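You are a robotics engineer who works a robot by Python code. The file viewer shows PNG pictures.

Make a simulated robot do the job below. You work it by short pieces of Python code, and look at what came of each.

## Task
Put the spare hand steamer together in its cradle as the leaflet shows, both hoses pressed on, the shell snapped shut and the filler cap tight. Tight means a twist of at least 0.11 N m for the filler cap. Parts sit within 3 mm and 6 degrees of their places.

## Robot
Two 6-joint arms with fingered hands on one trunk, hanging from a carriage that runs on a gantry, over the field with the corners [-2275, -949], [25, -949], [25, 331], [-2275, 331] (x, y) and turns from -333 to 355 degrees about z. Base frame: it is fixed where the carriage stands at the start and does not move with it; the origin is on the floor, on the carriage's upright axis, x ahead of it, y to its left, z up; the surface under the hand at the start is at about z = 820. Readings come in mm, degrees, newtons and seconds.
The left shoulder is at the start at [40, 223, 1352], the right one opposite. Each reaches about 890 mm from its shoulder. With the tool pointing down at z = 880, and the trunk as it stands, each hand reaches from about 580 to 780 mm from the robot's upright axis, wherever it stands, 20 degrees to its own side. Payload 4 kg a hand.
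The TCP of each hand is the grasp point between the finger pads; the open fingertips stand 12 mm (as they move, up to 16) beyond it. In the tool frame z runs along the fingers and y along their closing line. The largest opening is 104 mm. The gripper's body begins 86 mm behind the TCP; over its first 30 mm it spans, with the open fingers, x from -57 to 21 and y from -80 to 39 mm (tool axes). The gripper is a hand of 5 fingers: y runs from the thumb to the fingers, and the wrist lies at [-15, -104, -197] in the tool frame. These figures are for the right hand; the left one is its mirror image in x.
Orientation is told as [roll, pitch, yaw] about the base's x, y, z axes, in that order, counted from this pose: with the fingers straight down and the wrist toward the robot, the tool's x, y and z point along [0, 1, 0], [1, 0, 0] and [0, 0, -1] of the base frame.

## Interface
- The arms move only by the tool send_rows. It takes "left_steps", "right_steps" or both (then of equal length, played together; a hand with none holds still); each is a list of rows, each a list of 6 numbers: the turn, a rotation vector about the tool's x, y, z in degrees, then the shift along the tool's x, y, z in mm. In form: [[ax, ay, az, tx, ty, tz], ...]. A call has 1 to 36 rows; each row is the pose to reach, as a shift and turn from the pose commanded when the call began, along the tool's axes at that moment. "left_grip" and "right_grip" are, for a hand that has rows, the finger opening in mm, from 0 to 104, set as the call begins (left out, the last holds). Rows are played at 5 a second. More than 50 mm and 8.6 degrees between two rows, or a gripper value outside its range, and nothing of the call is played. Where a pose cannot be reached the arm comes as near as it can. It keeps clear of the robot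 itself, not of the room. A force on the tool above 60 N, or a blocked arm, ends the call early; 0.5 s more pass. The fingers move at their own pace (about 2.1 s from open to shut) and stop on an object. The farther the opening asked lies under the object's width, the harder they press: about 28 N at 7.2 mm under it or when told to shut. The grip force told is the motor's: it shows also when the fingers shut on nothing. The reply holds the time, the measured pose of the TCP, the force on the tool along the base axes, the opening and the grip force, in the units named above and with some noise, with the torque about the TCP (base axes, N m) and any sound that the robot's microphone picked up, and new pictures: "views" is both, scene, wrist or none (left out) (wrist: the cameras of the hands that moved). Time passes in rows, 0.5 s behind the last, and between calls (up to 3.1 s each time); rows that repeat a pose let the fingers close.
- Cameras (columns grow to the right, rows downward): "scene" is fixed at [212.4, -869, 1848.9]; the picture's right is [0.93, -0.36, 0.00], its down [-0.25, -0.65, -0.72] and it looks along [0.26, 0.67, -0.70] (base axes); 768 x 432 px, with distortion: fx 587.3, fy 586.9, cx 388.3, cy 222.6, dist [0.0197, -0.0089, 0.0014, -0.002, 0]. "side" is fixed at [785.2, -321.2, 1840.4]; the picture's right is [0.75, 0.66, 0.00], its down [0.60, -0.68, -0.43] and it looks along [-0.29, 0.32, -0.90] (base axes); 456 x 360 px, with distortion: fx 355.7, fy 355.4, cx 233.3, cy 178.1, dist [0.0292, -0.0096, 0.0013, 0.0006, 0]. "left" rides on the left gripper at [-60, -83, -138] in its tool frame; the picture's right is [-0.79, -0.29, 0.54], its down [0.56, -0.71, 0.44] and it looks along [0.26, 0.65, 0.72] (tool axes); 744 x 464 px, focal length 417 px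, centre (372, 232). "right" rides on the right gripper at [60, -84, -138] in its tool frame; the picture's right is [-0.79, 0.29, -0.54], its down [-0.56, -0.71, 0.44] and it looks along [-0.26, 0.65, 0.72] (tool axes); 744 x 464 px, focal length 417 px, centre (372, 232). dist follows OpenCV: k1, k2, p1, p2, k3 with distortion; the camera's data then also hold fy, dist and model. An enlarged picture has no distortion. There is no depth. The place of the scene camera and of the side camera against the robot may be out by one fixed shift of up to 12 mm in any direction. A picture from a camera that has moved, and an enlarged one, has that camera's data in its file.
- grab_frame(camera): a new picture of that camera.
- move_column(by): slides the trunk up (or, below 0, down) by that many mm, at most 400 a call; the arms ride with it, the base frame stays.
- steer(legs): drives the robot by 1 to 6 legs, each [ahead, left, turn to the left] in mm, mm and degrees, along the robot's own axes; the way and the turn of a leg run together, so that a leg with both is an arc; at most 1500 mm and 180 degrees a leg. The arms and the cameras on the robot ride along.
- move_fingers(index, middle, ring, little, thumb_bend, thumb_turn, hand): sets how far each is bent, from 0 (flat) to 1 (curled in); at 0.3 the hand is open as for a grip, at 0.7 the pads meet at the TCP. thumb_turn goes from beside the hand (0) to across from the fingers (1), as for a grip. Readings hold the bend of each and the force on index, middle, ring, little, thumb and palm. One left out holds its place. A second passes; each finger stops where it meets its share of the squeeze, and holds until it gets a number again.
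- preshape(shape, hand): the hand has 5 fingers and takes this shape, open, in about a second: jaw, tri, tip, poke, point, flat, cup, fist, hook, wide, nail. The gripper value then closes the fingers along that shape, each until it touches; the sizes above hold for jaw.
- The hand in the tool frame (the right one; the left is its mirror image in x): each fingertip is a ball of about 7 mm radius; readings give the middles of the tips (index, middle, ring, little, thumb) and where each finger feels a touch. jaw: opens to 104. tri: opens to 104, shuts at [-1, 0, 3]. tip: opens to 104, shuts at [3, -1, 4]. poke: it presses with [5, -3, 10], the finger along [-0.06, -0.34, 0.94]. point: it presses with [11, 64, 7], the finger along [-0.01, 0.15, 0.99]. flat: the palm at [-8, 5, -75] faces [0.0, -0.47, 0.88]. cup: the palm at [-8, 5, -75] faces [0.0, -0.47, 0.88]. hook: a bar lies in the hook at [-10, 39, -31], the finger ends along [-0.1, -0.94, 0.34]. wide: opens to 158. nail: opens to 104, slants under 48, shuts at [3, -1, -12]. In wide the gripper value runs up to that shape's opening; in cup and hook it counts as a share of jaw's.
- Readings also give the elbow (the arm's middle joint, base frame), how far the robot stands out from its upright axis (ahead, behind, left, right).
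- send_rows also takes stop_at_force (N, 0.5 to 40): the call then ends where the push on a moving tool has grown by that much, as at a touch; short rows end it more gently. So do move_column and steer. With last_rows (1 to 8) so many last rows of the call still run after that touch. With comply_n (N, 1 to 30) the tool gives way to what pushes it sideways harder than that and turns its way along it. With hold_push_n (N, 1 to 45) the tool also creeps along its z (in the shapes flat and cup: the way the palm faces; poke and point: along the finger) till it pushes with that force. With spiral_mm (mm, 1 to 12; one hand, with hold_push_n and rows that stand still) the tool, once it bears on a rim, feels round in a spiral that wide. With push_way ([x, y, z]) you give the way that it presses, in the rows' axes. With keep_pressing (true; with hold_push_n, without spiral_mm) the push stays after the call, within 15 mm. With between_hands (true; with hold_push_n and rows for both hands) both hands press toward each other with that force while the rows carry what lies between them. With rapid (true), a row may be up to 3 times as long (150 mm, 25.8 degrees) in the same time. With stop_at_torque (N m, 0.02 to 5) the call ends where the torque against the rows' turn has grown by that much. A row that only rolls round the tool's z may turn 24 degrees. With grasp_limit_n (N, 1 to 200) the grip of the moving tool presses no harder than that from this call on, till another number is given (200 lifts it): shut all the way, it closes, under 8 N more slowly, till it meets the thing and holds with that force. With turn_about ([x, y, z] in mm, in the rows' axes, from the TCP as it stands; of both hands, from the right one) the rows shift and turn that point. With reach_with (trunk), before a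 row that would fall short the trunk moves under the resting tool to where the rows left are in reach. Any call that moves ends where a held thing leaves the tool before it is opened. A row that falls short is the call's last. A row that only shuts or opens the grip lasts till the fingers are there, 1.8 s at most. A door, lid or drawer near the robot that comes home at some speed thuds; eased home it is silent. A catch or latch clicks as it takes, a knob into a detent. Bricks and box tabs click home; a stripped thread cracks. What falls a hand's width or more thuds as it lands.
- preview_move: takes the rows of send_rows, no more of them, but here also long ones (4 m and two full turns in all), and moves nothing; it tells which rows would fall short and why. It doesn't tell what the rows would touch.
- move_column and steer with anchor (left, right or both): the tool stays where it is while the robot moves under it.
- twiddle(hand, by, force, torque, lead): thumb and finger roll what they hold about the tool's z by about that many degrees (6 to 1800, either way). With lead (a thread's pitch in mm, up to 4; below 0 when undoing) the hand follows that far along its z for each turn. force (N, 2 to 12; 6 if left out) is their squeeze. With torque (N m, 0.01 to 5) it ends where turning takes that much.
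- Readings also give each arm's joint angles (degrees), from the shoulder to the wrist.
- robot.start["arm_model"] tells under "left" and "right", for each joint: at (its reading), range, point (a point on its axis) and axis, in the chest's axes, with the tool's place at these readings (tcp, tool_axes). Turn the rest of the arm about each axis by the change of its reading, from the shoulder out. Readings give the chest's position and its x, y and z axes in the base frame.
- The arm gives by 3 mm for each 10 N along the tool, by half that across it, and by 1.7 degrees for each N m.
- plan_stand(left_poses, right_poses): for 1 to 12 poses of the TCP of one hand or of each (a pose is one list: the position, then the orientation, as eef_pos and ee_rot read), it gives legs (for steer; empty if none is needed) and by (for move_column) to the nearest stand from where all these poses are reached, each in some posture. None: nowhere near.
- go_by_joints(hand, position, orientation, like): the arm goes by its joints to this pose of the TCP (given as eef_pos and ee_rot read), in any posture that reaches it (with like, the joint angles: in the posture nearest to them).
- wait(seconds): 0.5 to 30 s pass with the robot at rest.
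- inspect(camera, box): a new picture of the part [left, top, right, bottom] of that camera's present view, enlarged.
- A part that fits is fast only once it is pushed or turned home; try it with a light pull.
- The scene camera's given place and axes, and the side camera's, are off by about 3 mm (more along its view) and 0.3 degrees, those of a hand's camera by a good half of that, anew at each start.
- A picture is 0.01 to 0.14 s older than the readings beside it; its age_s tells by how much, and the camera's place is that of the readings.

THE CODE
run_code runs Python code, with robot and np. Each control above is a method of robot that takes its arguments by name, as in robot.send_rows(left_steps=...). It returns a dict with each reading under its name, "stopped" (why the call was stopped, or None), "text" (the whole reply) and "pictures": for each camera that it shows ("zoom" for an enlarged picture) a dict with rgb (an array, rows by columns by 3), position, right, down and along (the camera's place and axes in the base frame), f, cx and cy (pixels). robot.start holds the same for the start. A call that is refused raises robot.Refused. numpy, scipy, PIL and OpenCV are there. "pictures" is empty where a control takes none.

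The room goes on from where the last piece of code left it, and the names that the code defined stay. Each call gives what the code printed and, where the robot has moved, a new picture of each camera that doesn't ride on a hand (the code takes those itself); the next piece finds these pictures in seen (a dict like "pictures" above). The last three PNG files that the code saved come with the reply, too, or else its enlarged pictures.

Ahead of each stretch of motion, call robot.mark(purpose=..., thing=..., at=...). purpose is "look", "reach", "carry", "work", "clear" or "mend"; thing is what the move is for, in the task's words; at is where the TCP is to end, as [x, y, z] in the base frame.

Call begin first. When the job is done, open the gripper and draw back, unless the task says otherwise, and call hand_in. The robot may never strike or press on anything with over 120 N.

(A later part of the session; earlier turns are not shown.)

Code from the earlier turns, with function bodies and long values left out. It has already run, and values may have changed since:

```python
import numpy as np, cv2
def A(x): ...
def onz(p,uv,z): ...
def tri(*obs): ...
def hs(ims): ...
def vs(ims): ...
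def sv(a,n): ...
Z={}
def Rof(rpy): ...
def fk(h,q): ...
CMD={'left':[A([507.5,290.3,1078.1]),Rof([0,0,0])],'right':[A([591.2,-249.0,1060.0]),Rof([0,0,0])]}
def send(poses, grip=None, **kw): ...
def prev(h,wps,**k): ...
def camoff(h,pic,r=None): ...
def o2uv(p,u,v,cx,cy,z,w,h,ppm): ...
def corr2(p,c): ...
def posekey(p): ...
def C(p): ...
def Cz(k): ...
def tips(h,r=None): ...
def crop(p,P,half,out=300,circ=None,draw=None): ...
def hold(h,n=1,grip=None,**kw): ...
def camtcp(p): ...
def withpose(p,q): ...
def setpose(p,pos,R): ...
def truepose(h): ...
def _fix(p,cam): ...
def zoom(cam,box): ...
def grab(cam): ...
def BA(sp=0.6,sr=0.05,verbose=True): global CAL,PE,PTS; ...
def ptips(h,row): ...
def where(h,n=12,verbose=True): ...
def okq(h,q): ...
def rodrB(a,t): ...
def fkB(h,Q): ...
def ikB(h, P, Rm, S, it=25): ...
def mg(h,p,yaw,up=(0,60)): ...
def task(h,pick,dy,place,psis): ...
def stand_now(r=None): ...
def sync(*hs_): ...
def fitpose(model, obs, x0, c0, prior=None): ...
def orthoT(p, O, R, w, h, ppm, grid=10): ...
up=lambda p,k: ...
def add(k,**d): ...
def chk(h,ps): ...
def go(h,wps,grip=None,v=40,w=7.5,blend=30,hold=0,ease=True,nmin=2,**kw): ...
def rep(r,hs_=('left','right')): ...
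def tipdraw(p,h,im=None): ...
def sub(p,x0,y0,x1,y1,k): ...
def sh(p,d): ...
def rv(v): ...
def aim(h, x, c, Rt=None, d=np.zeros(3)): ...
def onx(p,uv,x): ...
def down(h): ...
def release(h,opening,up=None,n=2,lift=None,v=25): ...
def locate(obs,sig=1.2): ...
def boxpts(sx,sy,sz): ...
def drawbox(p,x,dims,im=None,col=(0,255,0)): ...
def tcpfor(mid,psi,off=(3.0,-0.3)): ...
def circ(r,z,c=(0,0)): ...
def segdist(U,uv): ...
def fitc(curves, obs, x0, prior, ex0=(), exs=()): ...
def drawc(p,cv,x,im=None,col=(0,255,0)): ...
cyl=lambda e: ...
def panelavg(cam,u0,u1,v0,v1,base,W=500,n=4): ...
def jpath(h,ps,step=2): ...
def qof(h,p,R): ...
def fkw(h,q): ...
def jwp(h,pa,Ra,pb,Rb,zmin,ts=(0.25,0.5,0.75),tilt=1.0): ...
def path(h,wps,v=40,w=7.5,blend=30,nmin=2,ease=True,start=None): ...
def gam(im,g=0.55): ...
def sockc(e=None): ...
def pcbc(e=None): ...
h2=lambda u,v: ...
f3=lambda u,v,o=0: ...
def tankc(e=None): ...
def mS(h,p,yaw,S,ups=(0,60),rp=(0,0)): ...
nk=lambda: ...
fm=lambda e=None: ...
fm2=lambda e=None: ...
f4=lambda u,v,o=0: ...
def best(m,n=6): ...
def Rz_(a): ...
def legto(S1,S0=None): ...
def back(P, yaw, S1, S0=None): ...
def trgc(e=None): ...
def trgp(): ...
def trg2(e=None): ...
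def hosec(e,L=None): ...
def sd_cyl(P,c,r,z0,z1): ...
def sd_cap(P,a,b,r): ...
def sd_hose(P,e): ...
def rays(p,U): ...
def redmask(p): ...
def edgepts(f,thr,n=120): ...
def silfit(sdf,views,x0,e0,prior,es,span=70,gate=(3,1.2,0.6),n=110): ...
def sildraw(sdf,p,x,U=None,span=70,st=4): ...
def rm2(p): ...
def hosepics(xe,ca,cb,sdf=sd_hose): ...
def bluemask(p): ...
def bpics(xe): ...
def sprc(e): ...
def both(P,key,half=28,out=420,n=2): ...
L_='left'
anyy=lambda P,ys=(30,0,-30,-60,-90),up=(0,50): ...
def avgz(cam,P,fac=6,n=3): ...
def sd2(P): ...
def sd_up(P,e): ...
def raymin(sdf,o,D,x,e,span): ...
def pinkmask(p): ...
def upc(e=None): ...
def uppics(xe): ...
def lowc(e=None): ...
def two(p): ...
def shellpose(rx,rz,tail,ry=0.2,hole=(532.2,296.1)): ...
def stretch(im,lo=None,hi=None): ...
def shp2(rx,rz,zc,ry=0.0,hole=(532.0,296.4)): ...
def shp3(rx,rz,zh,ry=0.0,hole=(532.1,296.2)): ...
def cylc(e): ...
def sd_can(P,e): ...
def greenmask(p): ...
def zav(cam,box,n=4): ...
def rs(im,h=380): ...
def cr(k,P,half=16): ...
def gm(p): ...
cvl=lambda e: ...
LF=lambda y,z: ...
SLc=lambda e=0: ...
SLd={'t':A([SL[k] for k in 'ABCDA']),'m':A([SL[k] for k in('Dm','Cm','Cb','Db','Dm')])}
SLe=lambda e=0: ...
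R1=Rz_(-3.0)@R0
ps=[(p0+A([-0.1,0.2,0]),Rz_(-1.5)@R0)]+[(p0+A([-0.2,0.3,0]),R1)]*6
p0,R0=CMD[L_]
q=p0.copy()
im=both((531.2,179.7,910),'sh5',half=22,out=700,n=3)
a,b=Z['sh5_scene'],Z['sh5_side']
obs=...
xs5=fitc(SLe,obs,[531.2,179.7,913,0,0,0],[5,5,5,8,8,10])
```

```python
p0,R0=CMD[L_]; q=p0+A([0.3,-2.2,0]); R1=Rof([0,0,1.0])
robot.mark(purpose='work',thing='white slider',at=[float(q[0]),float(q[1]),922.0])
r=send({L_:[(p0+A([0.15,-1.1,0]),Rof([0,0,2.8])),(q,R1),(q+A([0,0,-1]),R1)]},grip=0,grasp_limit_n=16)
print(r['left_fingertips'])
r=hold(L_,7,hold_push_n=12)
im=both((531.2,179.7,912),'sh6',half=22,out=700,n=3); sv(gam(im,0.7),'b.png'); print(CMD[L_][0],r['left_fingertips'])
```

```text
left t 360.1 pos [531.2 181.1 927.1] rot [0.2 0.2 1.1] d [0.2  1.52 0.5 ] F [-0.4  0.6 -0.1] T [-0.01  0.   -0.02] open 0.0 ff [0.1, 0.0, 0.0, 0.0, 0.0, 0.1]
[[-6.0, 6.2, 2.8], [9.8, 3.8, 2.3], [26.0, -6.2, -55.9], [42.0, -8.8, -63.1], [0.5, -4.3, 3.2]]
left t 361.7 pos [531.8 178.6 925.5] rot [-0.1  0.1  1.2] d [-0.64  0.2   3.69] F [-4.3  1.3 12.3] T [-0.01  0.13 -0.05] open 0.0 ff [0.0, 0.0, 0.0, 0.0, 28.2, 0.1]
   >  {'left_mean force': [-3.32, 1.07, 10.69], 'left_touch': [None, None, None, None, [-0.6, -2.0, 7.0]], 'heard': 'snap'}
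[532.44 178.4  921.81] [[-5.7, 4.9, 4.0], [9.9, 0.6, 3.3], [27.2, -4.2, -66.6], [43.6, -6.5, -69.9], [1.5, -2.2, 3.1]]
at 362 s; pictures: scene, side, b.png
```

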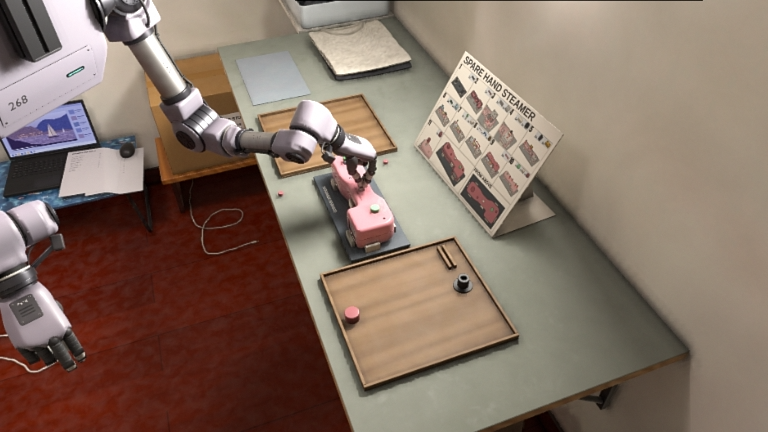

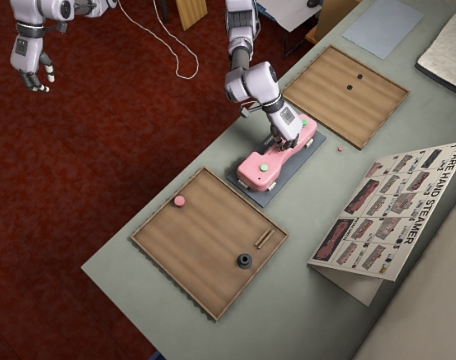

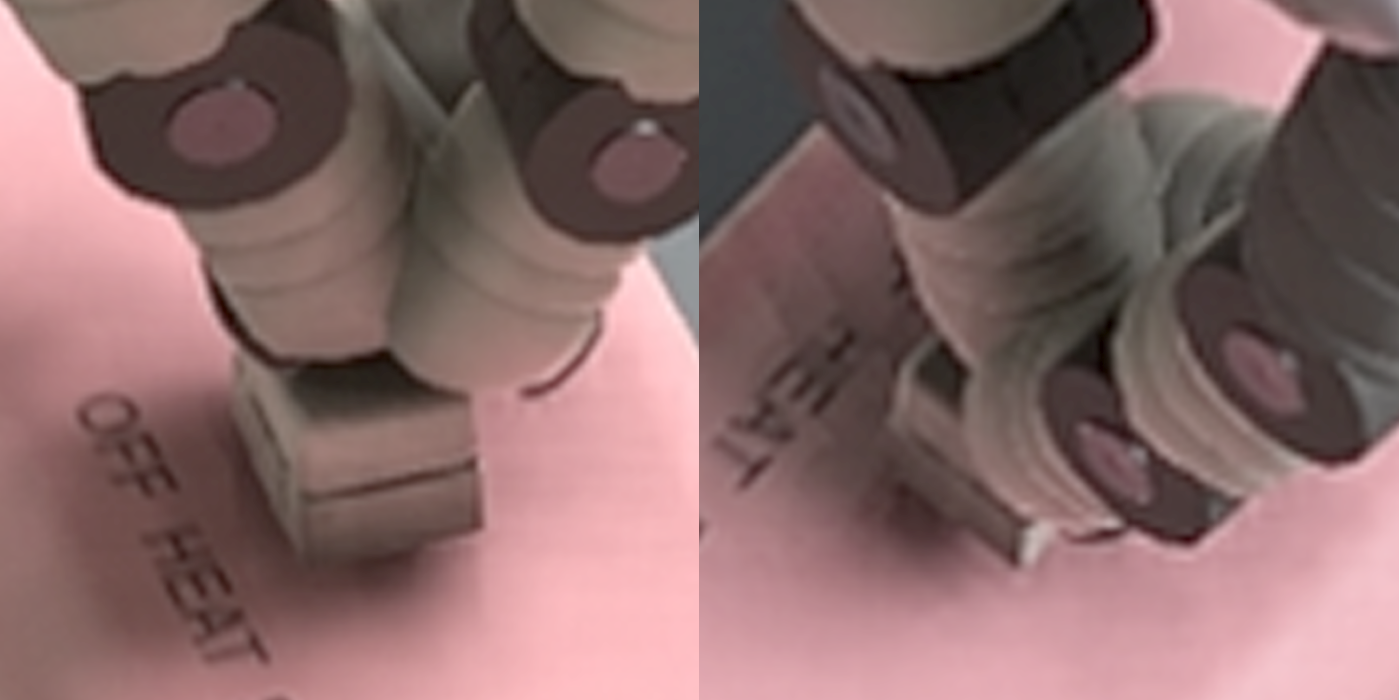

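```python
im=both((657.7,349.8,827),'p1b',half=13,out=600,n=5)
im2=both((352.5,323.5,827),'p2b',half=13,out=600,n=5)
sv(vs([im[:598,:1196],im2[:598,:1196]]),'a.png')
```

```text
at 362 s; pictures: a.png
```

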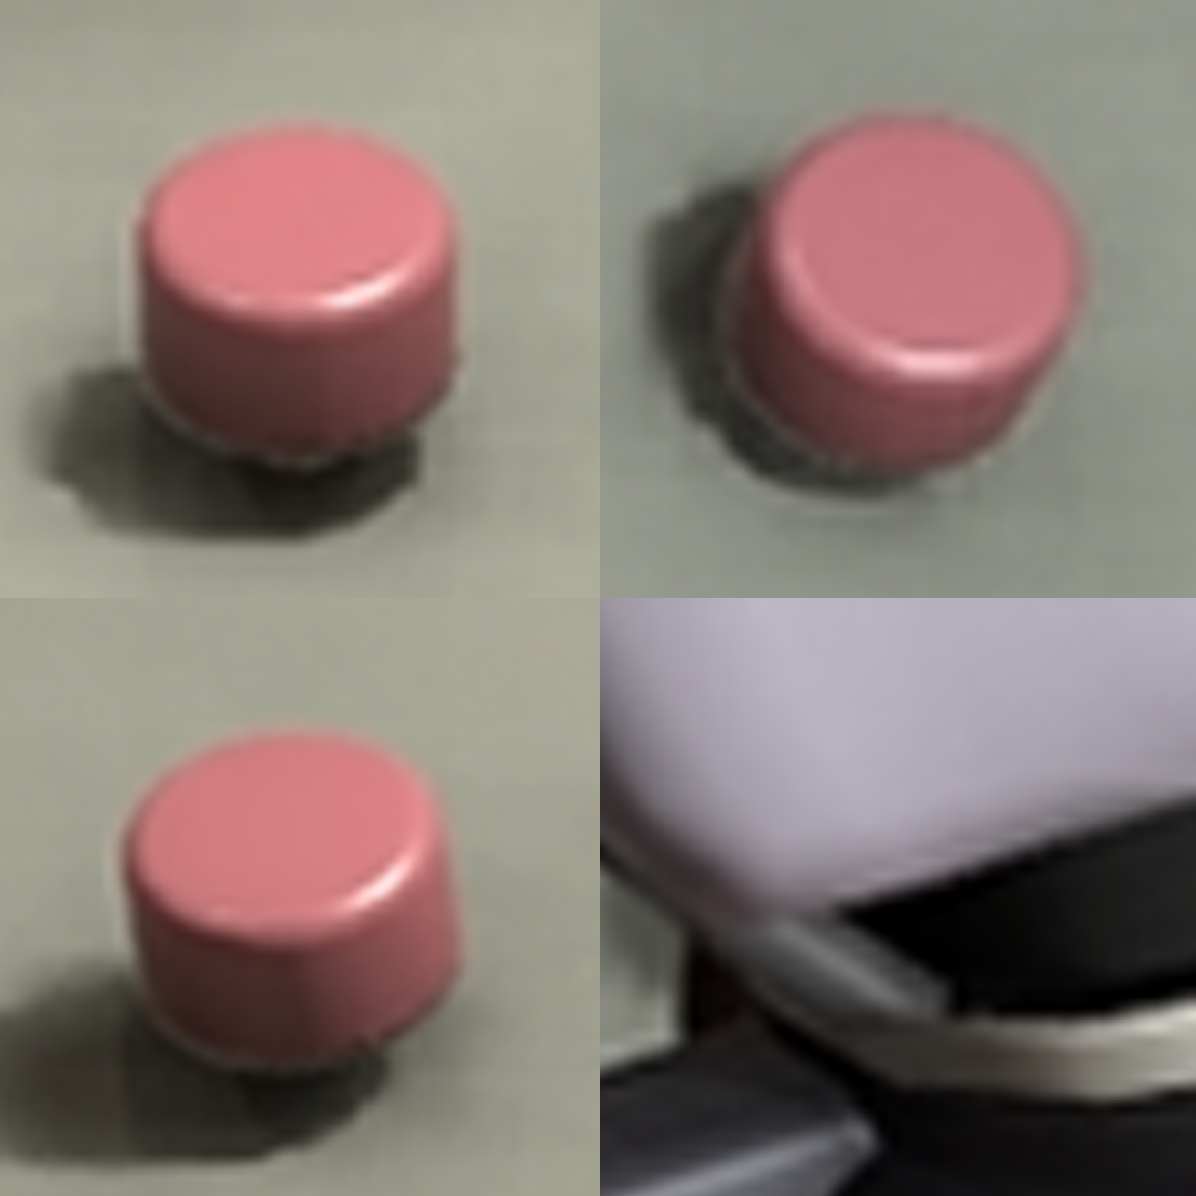

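```python
a,b=Z['p1b_scene'],Z['p1b_side']
V=[(p,edgepts(redmask(p),0.17)) for p in(a,b)]
xp1,VV=silfit(sd_can,V,[657.7,349.8,831.6,0,0,0],[6.9,8,0.8],[3,3,3,.05,.05,.01],[1,2,0.5],span=25,gate=(1.5,0.7,0.4))
sv(hs([sildraw(sd_can,p,xp1,None,span=25) for p in(a,b)]),'a.png')
# stem: front bottom edge seen in the scene picture
X=onz(a,(297,468),819.2); print('stem foot edge',X,'dist from axis',np.linalg.norm(X[:2]-xp1[:2]))
print('table z by tray/others', onz(a,(297,468),818.5))
```

```text
sil [657.67 349.82 831.73   0.    -0.     0.     6.8    7.68   0.75] rms 0.13 [112, 121]
stem foot edge [656.96 348.16 819.2 ] dist from axis 1.8015412984911168
table z by tray/others [657.27 348.99 818.5 ]
at 362 s; pictures: a.png
```

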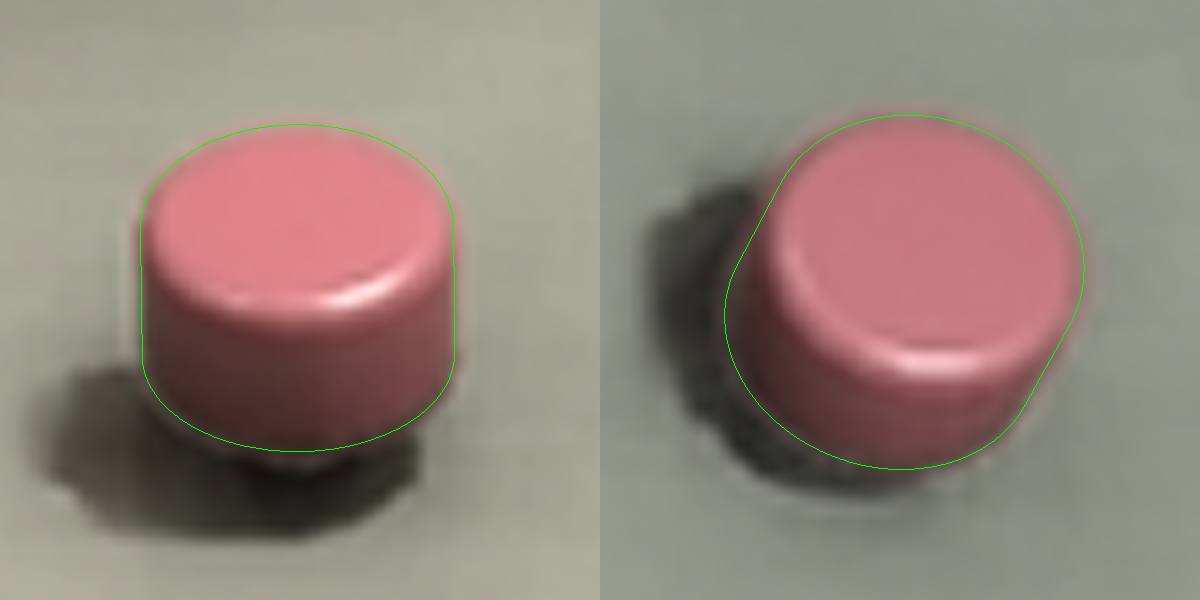

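```python
sync(L_); p0,R0=CMD[L_]
p1t=tcpfor([657.67,349.82,834.2],0,off=(1.6,0.9)); print(p1t)
wps=[((p0[0],p0[1],940),[0,0,1]),((615,275,938),[0,0,0]),((p1t[0],p1t[1],885),[0,0,0]),((p1t[0],p1t[1],848),[0,0,0])]
ps=path(L_,wps,v=38,blend=[8,40,25]); jpath(L_,ps,2)
robot.mark(purpose='reach',thing='pink plug',at=[float(v) for v in p1t])
r=go(L_,wps,grip=22,v=38,blend=[8,40,25],hold=1)
im=both((657.7,349.8,838),'p1h',half=28,out=700,n=2); sv(gam(im,0.7),'b.png')
im=both((531.2,179.7,908),'sld',half=16,out=500,n=3); sv(im,'a.png')
```

```text
where left [531.53 179.31 919.82] [-0.03 -0.01  0.97] was [532.44 178.4  921.81] read [531.8 178.6 925.5] rms 0.28 tips [[-6.1, 5.1, 4.2], [10.0, 1.0, 3.1], [0.9, -2.0, 2.1]]
[656.77 348.22 834.2 ]
1 [532. 179. 933.] 1 [  9.   7.  98. -21. -84.  49.] 0.1 30
3 [569. 222. 939.] 1 [  8.  18.  99. -11. -83.  51.] 0.0 32
5 [611. 273. 933.] 0 [  4.  29.  97.   0. -78.  54.] 0.0 37
7 [643. 324. 903.] 0 [  0.  36.  90.   7. -67.  56.] 0.0 48
9 [657. 348. 859.] 0 [  1.  36.  80.   6. -58.  55.] 0.0 57
10 [657. 348. 848.] 0 [  1.  35.  78.   6. -56.  54.] 0.0 58
left t 364.1 pos [655.5 347.4 847.9] rot [-0.1  0.   0.1] d [-1.27 -0.82 -0.1 ] F [ 0.3 -0.2  0.5] T [ 0.   -0.03 -0.02] open 21.1 ff [0.0, 0.1, 0.0, 0.0, 0.1, 0.1]
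at 364 s; pictures: scene, side, b.png, a.png
```

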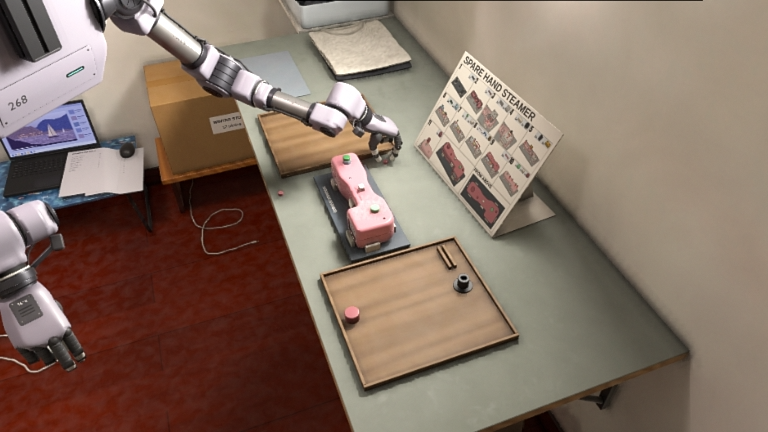

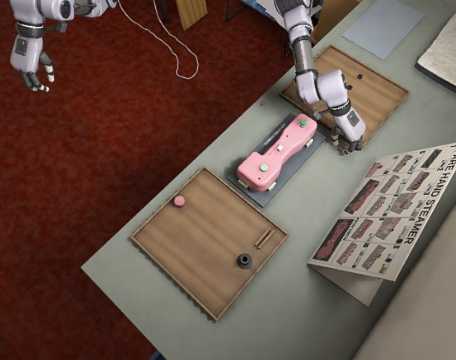

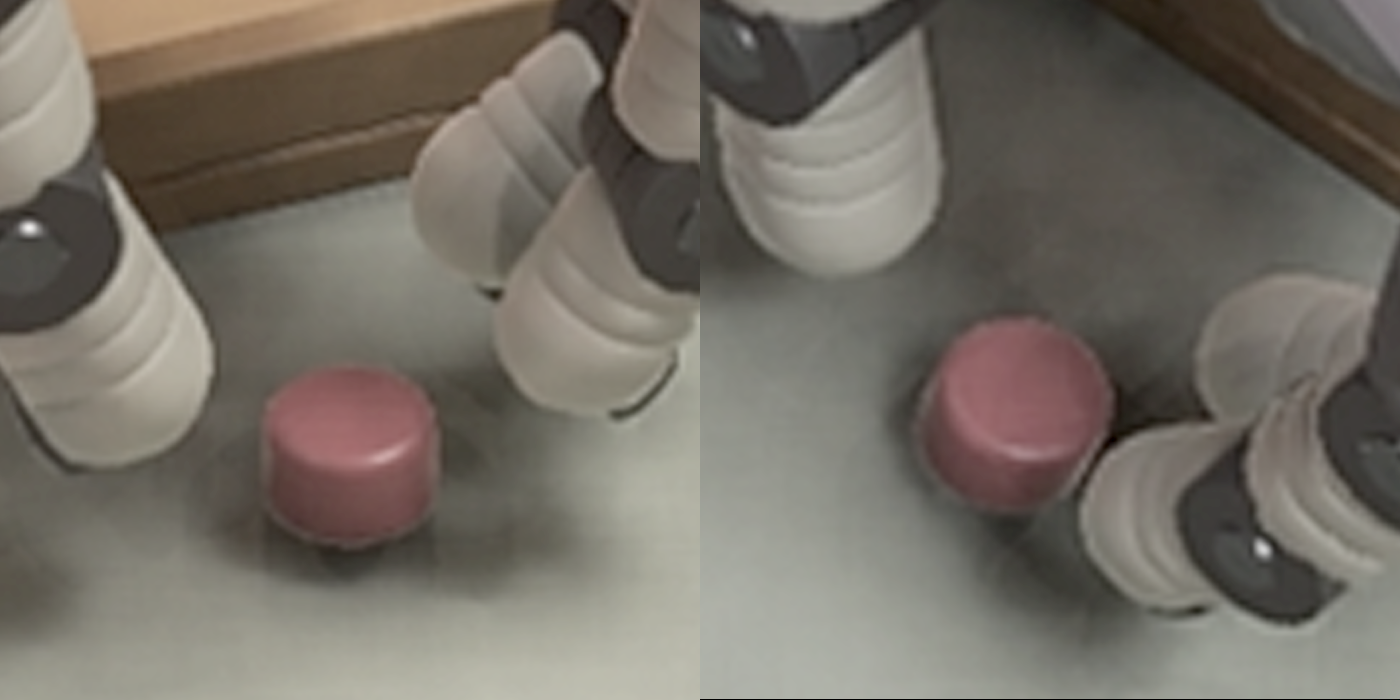

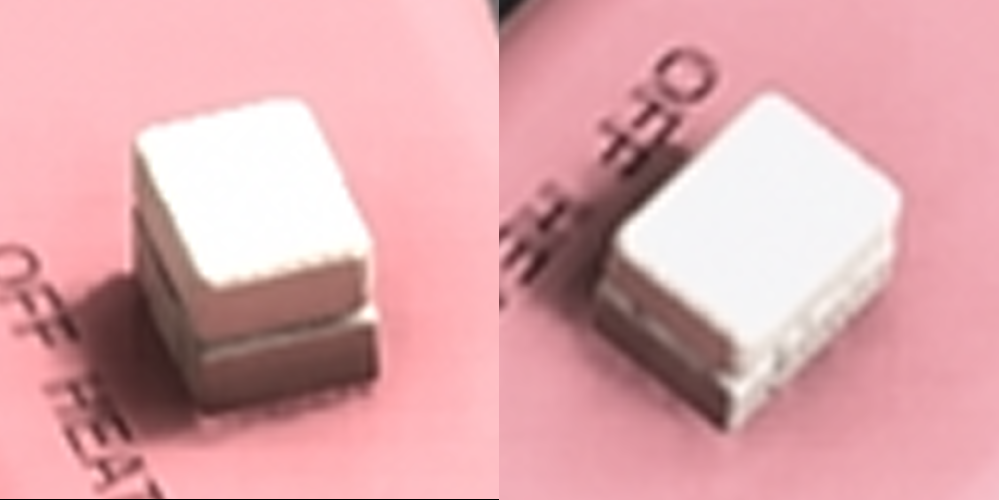

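```python
a,b=Z['sld_scene'],Z['sld_side']
obs=[(a,'A',[(130,131)]),(a,'B',[(302,95)]),(a,'C',[(378,255)]),(a,'D',[(208,293)]),(a,'Db',[(198,416)]),(a,'Cb',[(378,380)]),(a,'Dm',[(198,356)]),(a,'Cm',[(378,316)]),
     (b,'A',[(272,86)]),(b,'B',[(411,196)]),(b,'C',[(244,354)]),(b,'D',[(110,241)]),(b,'Cb',[(228,434)]),(b,'Db',[(92,325)])]
xs6=fitc(SLe,obs,[531.2,179.7,913,0,0,0],[5,5,5,8,8,10])
a,b=Z['p1h_scene'],Z['p1h_side']; W={}
for n,(u,v) in {'itip':((585,327),(470,517)),'mtip':((500,200),(583,360)),'ttip':((118,372),(133,176))}.items():
    X,e=tri((a,u),(b,v)); W[n]=X; print(n,np.round(X,1),e,'tool',np.round(CMD[L_][1].T@(X-CMD[L_][0]),1))
print(r['left_fingertips'])
fm=(W['itip']+W['mtip'])/2; print('fingers mid',fm,'closing mid',(fm+W['ttip'])/2)
```

```text
fit [531.53 179.29 913.     0.84   1.15  -2.17] res [0.1, 0.0, 0.2, 0.1, 0.0, -0.0, -0.3, -0.1, 0.4, 0.1, -0.0, 0.1, 0.3, -0.0, -0.1, 0.2, 0.1, -0.3, 0.0, -0.2, 0.1, 0.0, -0.2, 0.1, -0.0, -0.1, -0.1, -0.2]
itip [674.1 340.1 842.9] [0.1, 0.1] tool [-8.2 17.3  5.1]
mtip [673.1 357.  844. ] [0.4, 0.4] tool [ 8.8 16.3  4. ]
ttip [636.7 347.1 844.1] [0.5, 0.5] tool [ -1.1 -20.    3.9]
[[-7.0, 18.1, 4.4], [9.9, 18.3, 3.7], [26.0, -6.6, -55.0], [42.7, -10.4, -62.0], [-0.3, -18.6, 2.7]]
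fingers mid [673.59 348.52 843.41] closing mid [655.16 347.81 843.74]
at 364 s; pictures: none, as the robot has not moved
```

```python
p0,R0=CMD[L_]; t=p0+A([0.9,1.1,0]); t[2]=834.3
r=go(L_,[((t[0],t[1],842),None),(t,None)],v=6,blend=3)
r=hold(L_,4,grip=0,grasp_limit_n=9)
print(r['left_fingertips'])
im=both((657.7,349.8,828),'p1g',half=20,out=700,n=3); sv(gam(im,0.7),'b.png')
```

```text
left t 365.3 pos [657.7 348.3 834.7] rot [-0.1  0.1  0.1] d [ 0.03 -1.02  0.4 ] F [0.  0.3 0.2] T [-0.02  0.02  0.02] open 21.1 ff [0.1, 0.0, 0.1, 0.0, 0.0, 0.0]
left t 367.0 pos [658.1 348.4 834.6] rot [-0.1  0.   0.1] d [ 0.43 -0.92  0.3 ] F [-1.2 -0.4  0.7] T [-0.02 -0.01  0.  ] open 6.8 ff [3.1, 2.8, 0.1, 0.0, 6.2, 0.1]
   >  {'left_mean force': [-0.15, -0.21, 0.58], 'left_touch': [[-2.7, 6.3, 4.4], [6.6, 5.0, 3.7], None, None, [0.0, -6.1, 2.2]]}
[[-5.8, 10.4, 4.5], [9.9, 9.2, 3.8], [26.1, -7.3, -60.8], [42.4, -9.8, -66.0], [-0.3, -10.4, 2.9]]
at 367 s; pictures: scene, side, b.png
```

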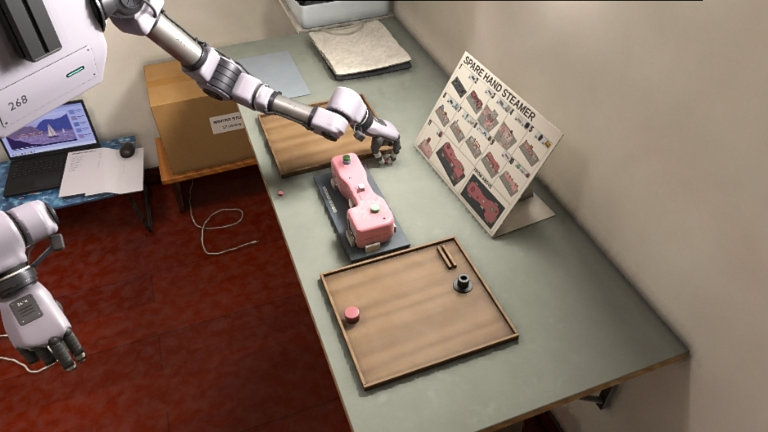

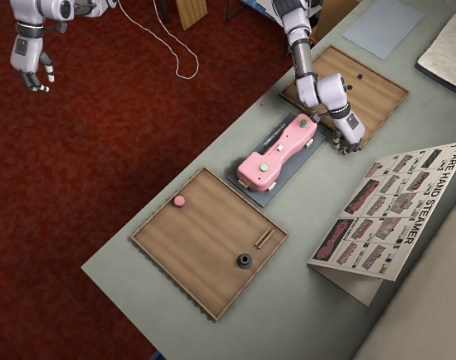

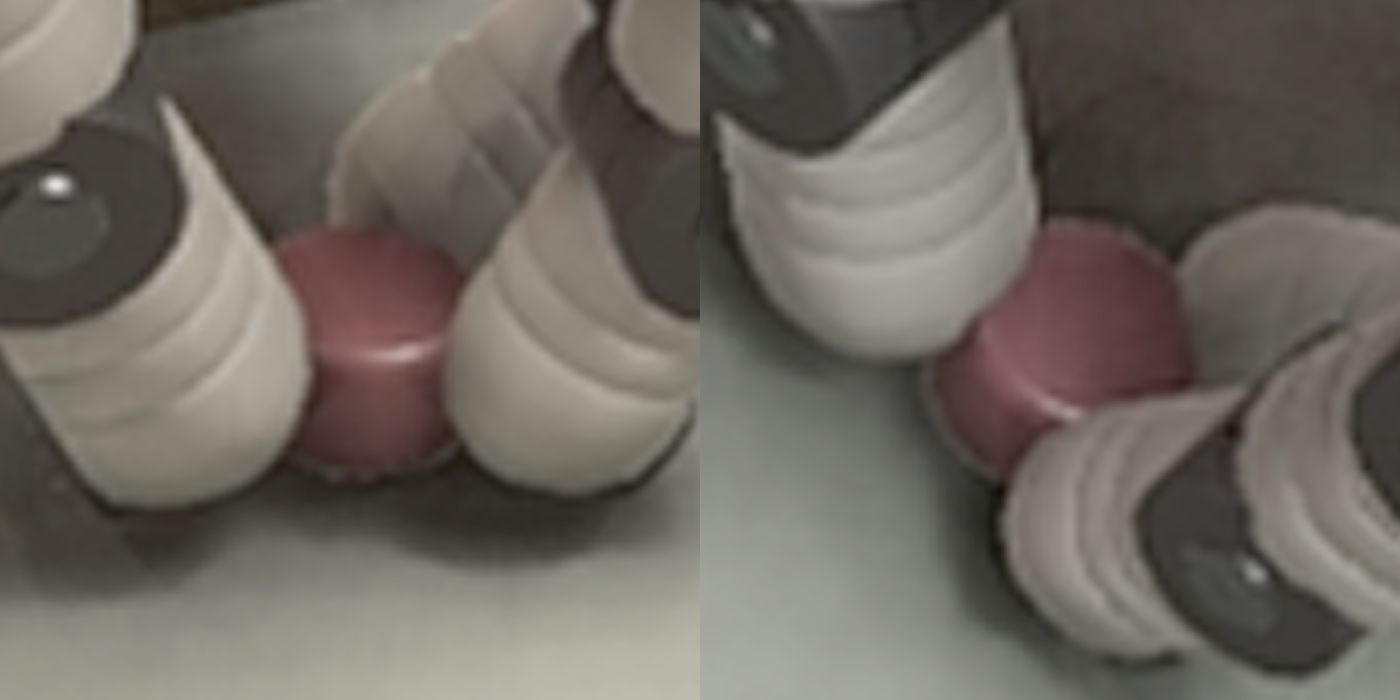

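```python
a,b=Z['p1g_scene'],Z['p1g_side']
cvp=lambda e=0:{'top':circ(6.6,-0.3),'bot':circ(6.8,-7.7)}
obs=[(a,'top',[(276,252),(310,232),(355,226),(400,232),(440,251),(465,273)]),(a,'bot',[(290,455),(320,468),(360,473),(410,465),(450,444)]),
     (b,'top',[(342,219),(380,216),(430,233),(470,270),(492,335)]),(b,'bot',[(231,378),(238,410),(262,448),(300,474)])]
xg=fitc(cvp,obs,[657.7,349.8,831.7,0,0,0],[4,4,4,8,8,0.1])
print('stem tip',xg[:3]+rv(xg[3:6])@A([0,0,-12.4]))
sv(hs([drawc(p,cvp(),xg,gam(p['rgb'],0.6).astype('uint8').copy()) for p in(a,b)])[:,:1398],'a.png')
```

```text
fit [658.25 350.65 831.43  -1.08  -0.44  -0.  ] res [0.3, 0.0, 0.0, 0.1, 0.1, -0.1, 0.3, 0.1, -0.1, -0.1, -0.1, -0.1, -0.2, -0.1, 0.2, 0.4, 0.3, 0.2, 0.0, -0.0]
stem tip [658.34 350.42 819.03]
at 367 s; pictures: a.png
```

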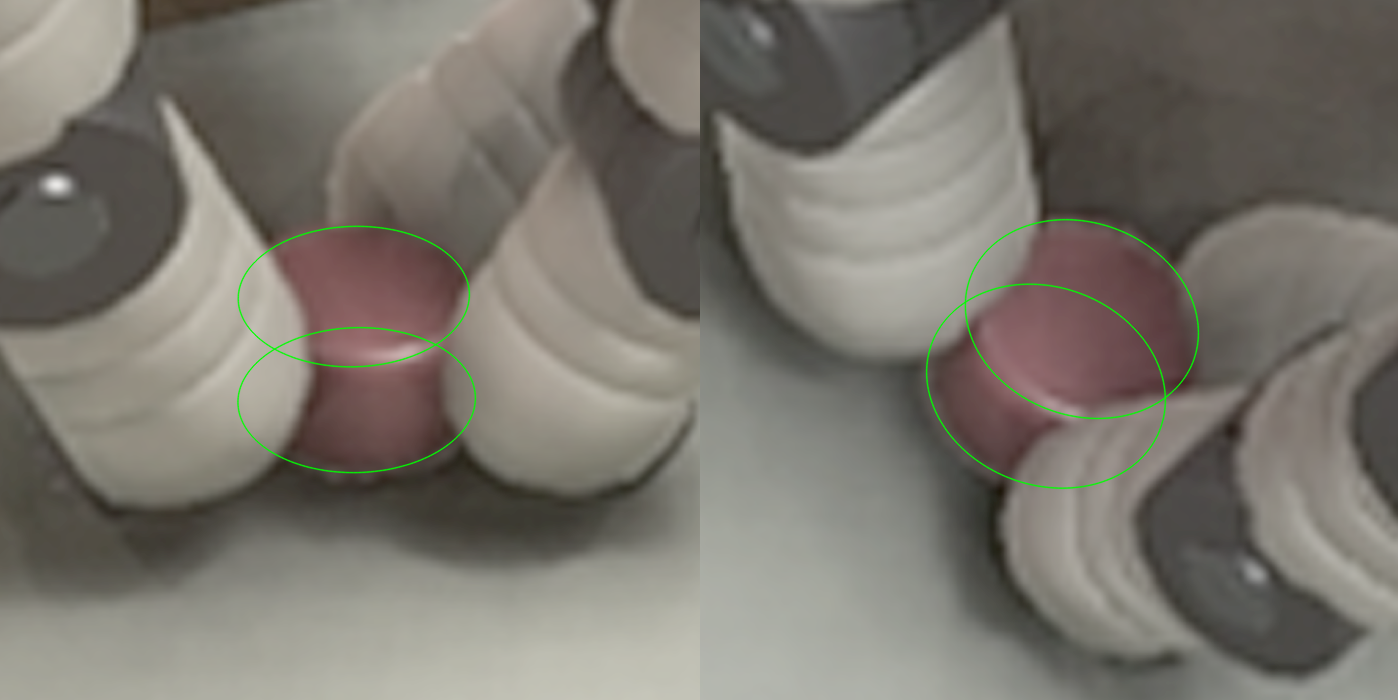

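```python
x_=xg.copy(); x_[3:6]=0
tp,tR=aim(L_,x_,(519.1,231.8,918.0)); tp+=A([-1.0,0.6,-0.8]); print(tp)
p0=CMD[L_][0]
wps=[(p0+A([0,0,35]),None),((610,280,934),None),((tp[0]+8,tp[1]+3,936),None),(tp,None)]
ps=path(L_,wps,v=36,blend=[20,35,10]); jpath(L_,ps,2)
robot.mark(purpose='carry',thing='pink plug',at=[float(tp[0]),float(tp[1]),914.0])
r=go(L_,wps,v=36,blend=[20,35,10],hold=1)
im=both((519.1,231.8,910),'ph1',half=20,out=700,n=4); sv(gam(im,0.75),'b.png')
```

```text
[517.52 231.07 920.07]
1 [658. 349. 848.] 0 [  1.  35.  78.   6. -56.  54.] 0.0 58
3 [638. 321. 896.] 0 [  0.  35.  89.   5. -67.  56.] 0.0 48
5 [601. 277. 931.] 0 [  2.  29.  99.  -0. -78.  55.] 0.0 37
7 [541. 243. 936.] 0 [  1.  19. 106. -10. -84.  52.] 0.0 31
9 [518. 231. 920.] 0 [  0.  13. 106. -15. -83.  52.] 0.0 32
left t 369.5 pos [517.2 231.1 920.2] rot [-0.1  0.   0.1] d [-0.32  0.03  0.13] F [-0.2  0.  -0.2] T [-0.01  0.   -0.02] open 6.8 ff [5.0, 4.2, 0.0, 0.0, 7.9, 0.1]
   >  {'left_touch': [[-2.8, 6.3, 4.0], [6.7, 6.1, 4.1], None, None, [1.2, -5.0, 4.0]]}
at 370 s; pictures: scene, side, b.png
```

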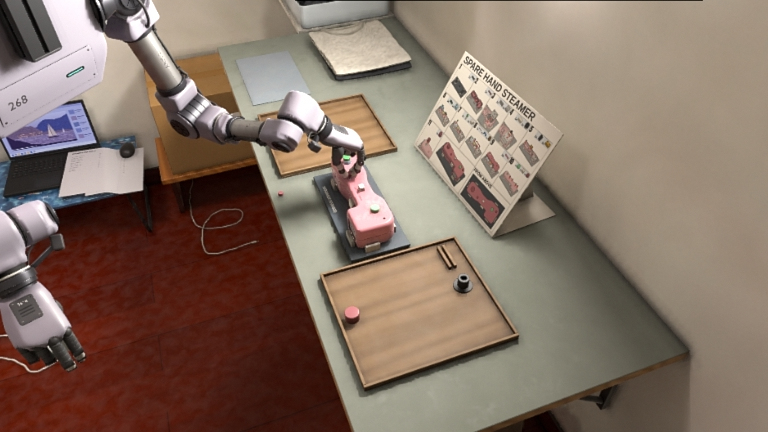

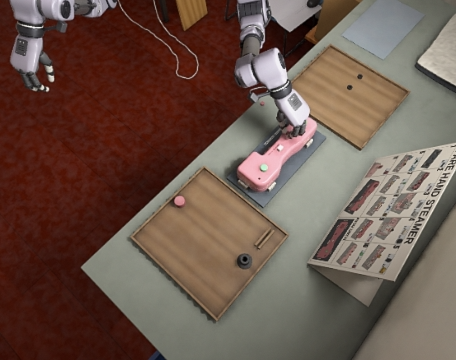

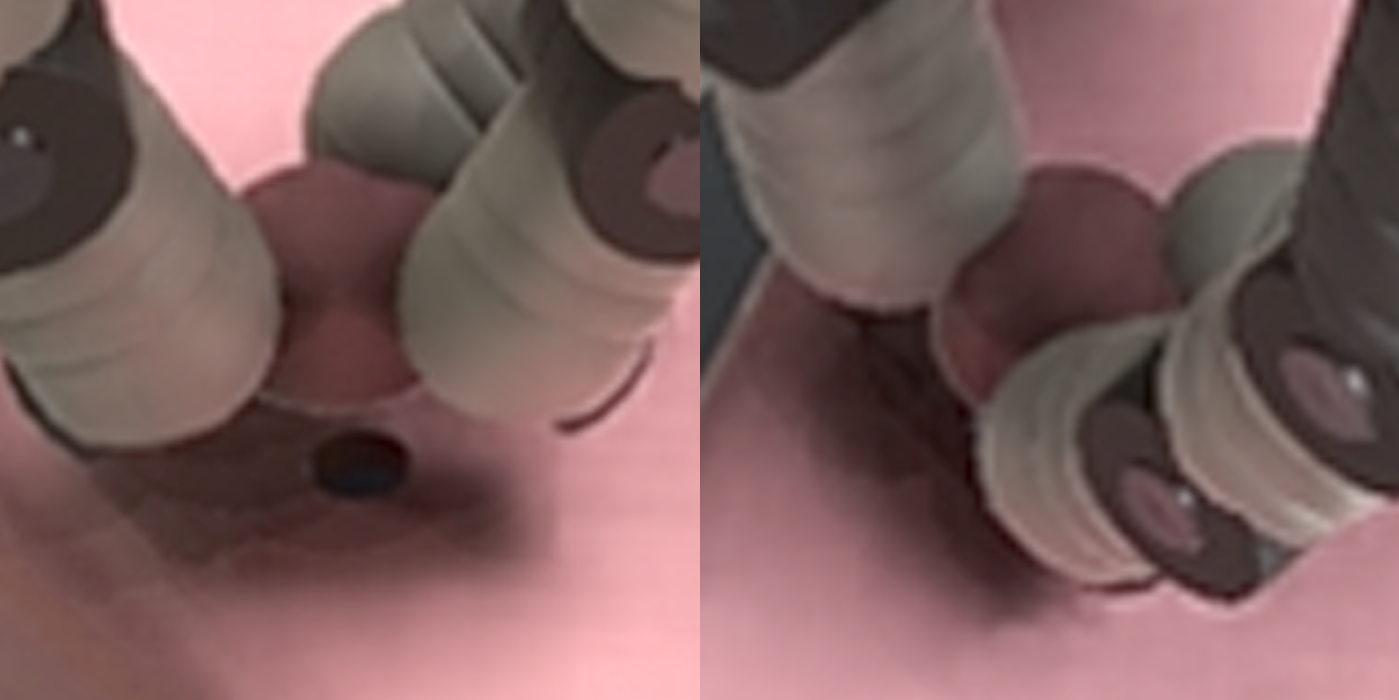

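```python
a,b=Z['ph1_scene'],Z['ph1_side']
obs=[(a,'top',[(238,194),(270,173),(305,162),(345,161)]),(a,'bot',[(264,389),(300,403),(340,407),(385,400),(415,385)]),
     (b,'top',[(330,169),(365,163),(410,172),(450,197),(465,212)]),(b,'bot',[(236,305),(238,335),(252,372),(275,400)])]
xh=fitc(cvp,obs,[519,231.8,918,-1,-0.4,0],[4,4,4,2.5,2.5,0.1])
tip=xh[:3]+rv(xh[3:6])@A([0,0,-12.4]); print('stem tip',tip,'hole',onz(a,(361,465),901.5))
xo=A([*onz(a,(361,465),901.5),0,0,0])
sv(hs([drawc(p,{'h':circ(3,0)},xo,drawc(p,dict(cvp(),s=circ(2.3,-12.4)),xh,gam(p['rgb'],0.6).astype('uint8').copy()),(255,255,0)) for p in(a,b)])[:,:1398],'a.png')
```

```text
fit [518.87 232.42 918.75  -1.51  -0.09   0.  ] res [-0.1, -0.0, -0.0, 0.1, 0.1, -0.0, -0.1, -0.0, 0.2, 0.0, -0.0, 0.1, 0.2, 0.2, -0.1, 0.1, 0.2, 0.1]
stem tip [518.89 232.09 906.35] hole [519.35 231.69 901.5 ]
at 370 s; pictures: a.png
```

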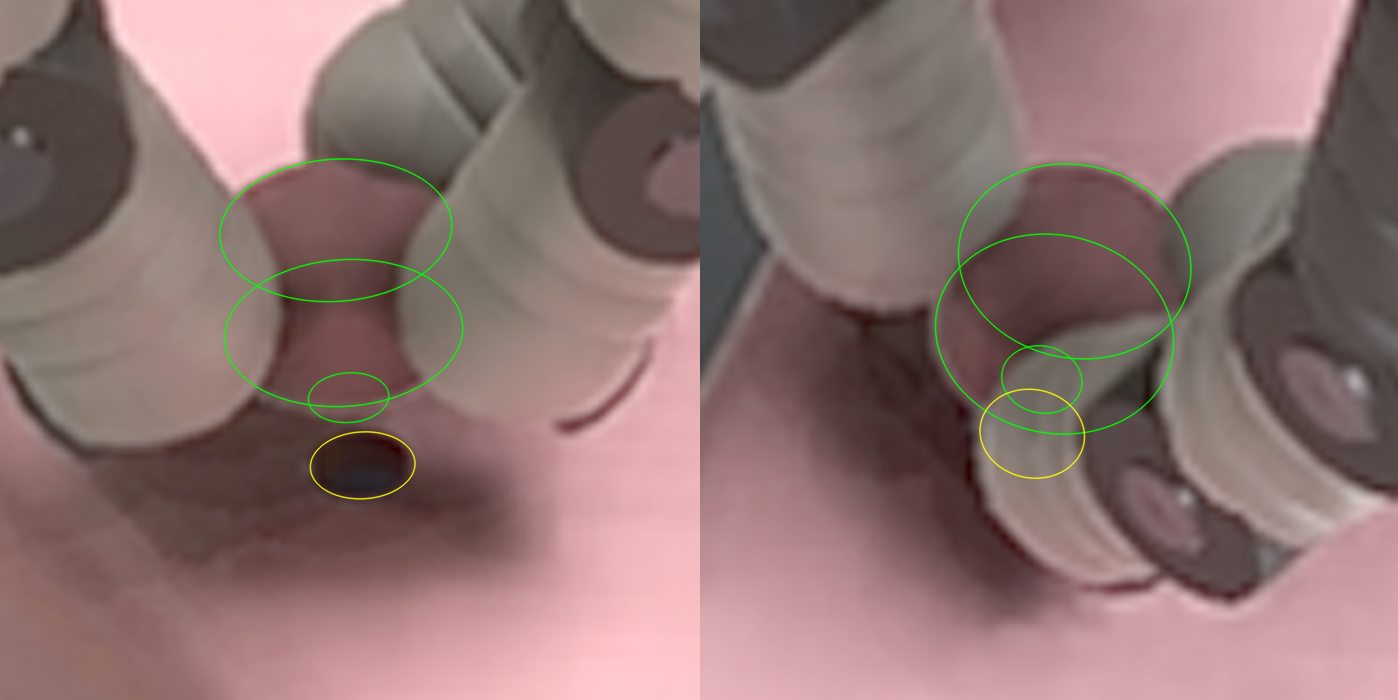

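```python
p0,R0=CMD[L_]; t=p0+A([0.5,-0.4,0]); pz=p0[2]
ps=[(t+A([0,0,-d]),R0) for d in (1.2,2.8,4.0,5.0,6.0,7.0,7.8,8.6)]
r=send({L_:ps+[ps[-1]]},stop_at_force=2.5)
im=both((519.1,231.8,906),'ph2',half=20,out=700,n=4); sv(gam(im,0.7),'b.png'); print(CMD[L_][0]-p0)
```

```text
left t 371.6 pos [518.6 229.6 913.6] rot [-0.1  0.   0.1] d [-0.06  0.08  0.18] F [-0.4  0.5  0.6] T [-0.02 -0.01  0.  ] open 6.6 ff [4.8, 4.3, 0.2, 0.1, 8.1, 0.0]
   > stopped in row 8 (left hand): the force on the tool changed by as much as was asked; the commanded pose now lies on the row's line, as far along as the tool got {'left_touch': [[-3.2, 5.9, 3.9], [7.5, 4.4, 4.4], None, None, [0.1, -5.7, 4.5]]}
[ 1.14 -1.54 -6.65]
at 372 s; pictures: scene, side, b.png
```

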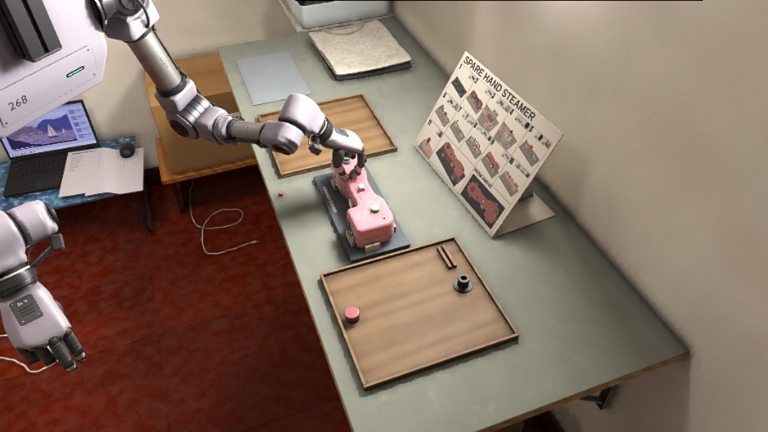

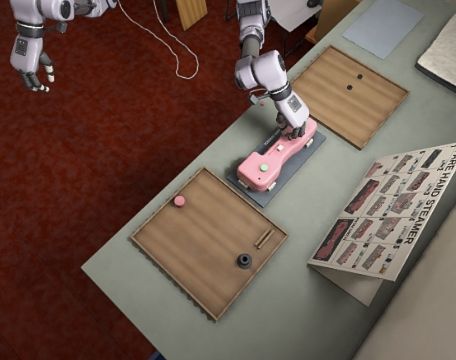

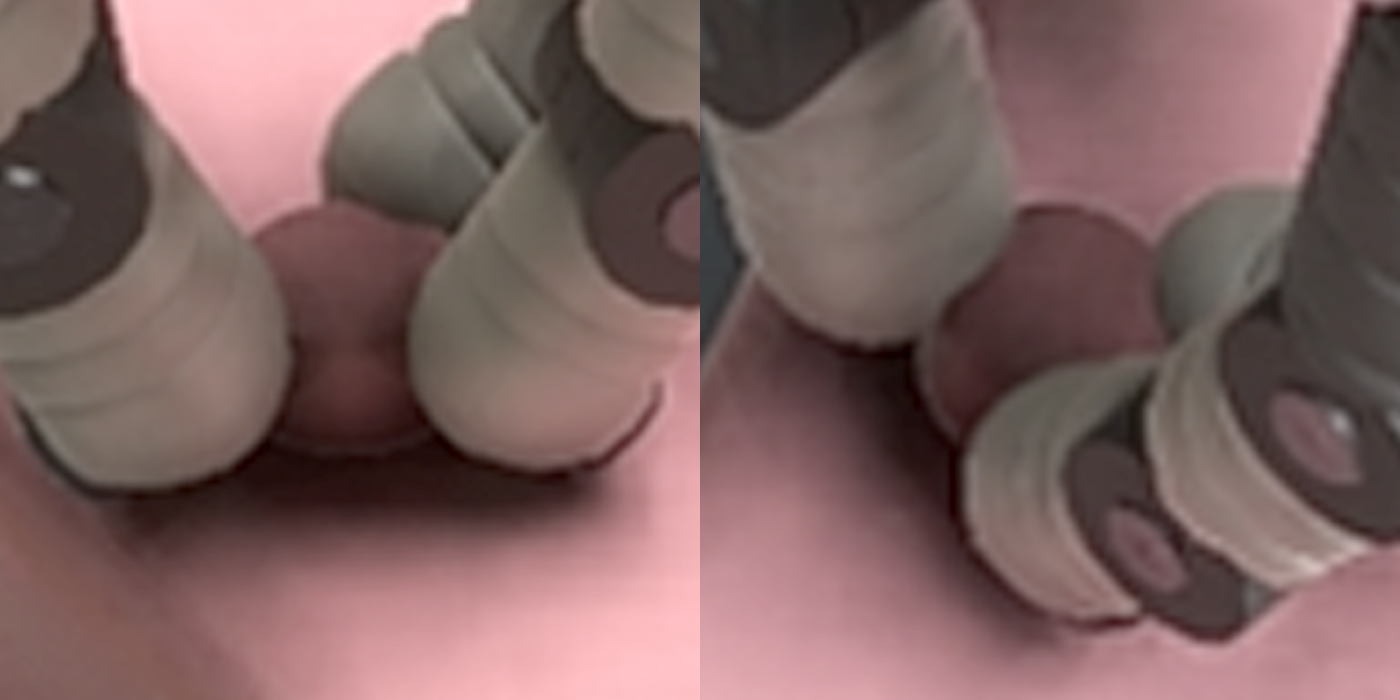

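```python
a,b=Z['ph2_scene'],Z['ph2_side']
obs=[(a,'top',[(250,238),(282,215),(317,204),(352,202)]),(a,'bot',[(274,436),(310,448),(350,451),(395,444),(428,430)]),
     (b,'top',[(320,208),(355,202),(400,211),(438,234),(455,252)]),(b,'bot',[(222,342),(224,372),(238,409),(260,438)])]
xh2=fitc(cvp,obs,[519,231.8,912,-1,-0.4,0],[4,4,4,2.5,2.5,0.1])
tip=xh2[:3]+rv(xh2[3:6])@A([0,0,-12.4]); print('stem tip',tip)
sync(L_); print(CMD[L_][0])
```

```text
fit [519.08 231.35 912.22  -0.61  -0.29   0.  ] res [-0.0, -0.1, -0.1, 0.0, -0.1, -0.0, -0.0, 0.0, 0.1, 0.2, 0.0, 0.1, 0.1, 0.1, -0.2, 0.1, 0.2, 0.0]
stem tip [519.14 231.22 899.83]
where left [517.99 230.68 913.89] [0.06 0.08 0.01] was [518.66 229.52 913.42] read [518.6 229.6 913.6] rms 0.27 tips [[-5.9, 9.0, 3.9], [10.0, 8.9, 3.8], [0.1, -10.9, 2.9]]
[517.99 230.68 913.89]
at 372 s; pictures: scene, side
```

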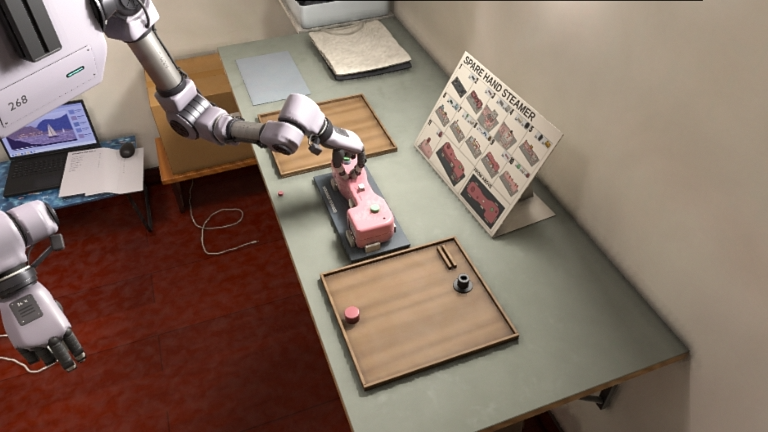

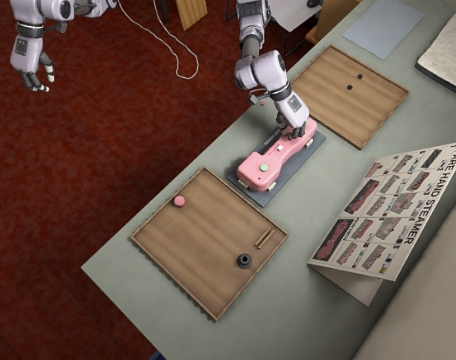

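```python
p0,R0=CMD[L_]; R0=Rof([0,0,0])
ps=[(p0+A([0,0,0.2]),R0),(p0+A([0,0,0.8]),R0),(p0+A([0,0,5]),R0),(p0+A([1,0.4,10]),R0),(A([521.8,232.0,926]),R0)]
r=send({L_:ps},grip=16)
im=both((519.1,231.8,906),'ph3',half=20,out=700,n=4); sv(gam(im,0.7),'b.png')
```

```text
left t 373.1 pos [521.  233.4 926.5] rot [-0.1  0.   0.1] d [-0.8  1.4  0.5] F [ 0.1 -0.2  0.5] T [ 0.01 -0.02 -0.02] open 14.7 ff [0.1, 0.0, 0.1, 0.1, 0.1, 0.1]
at 373 s; pictures: scene, side, b.png
```

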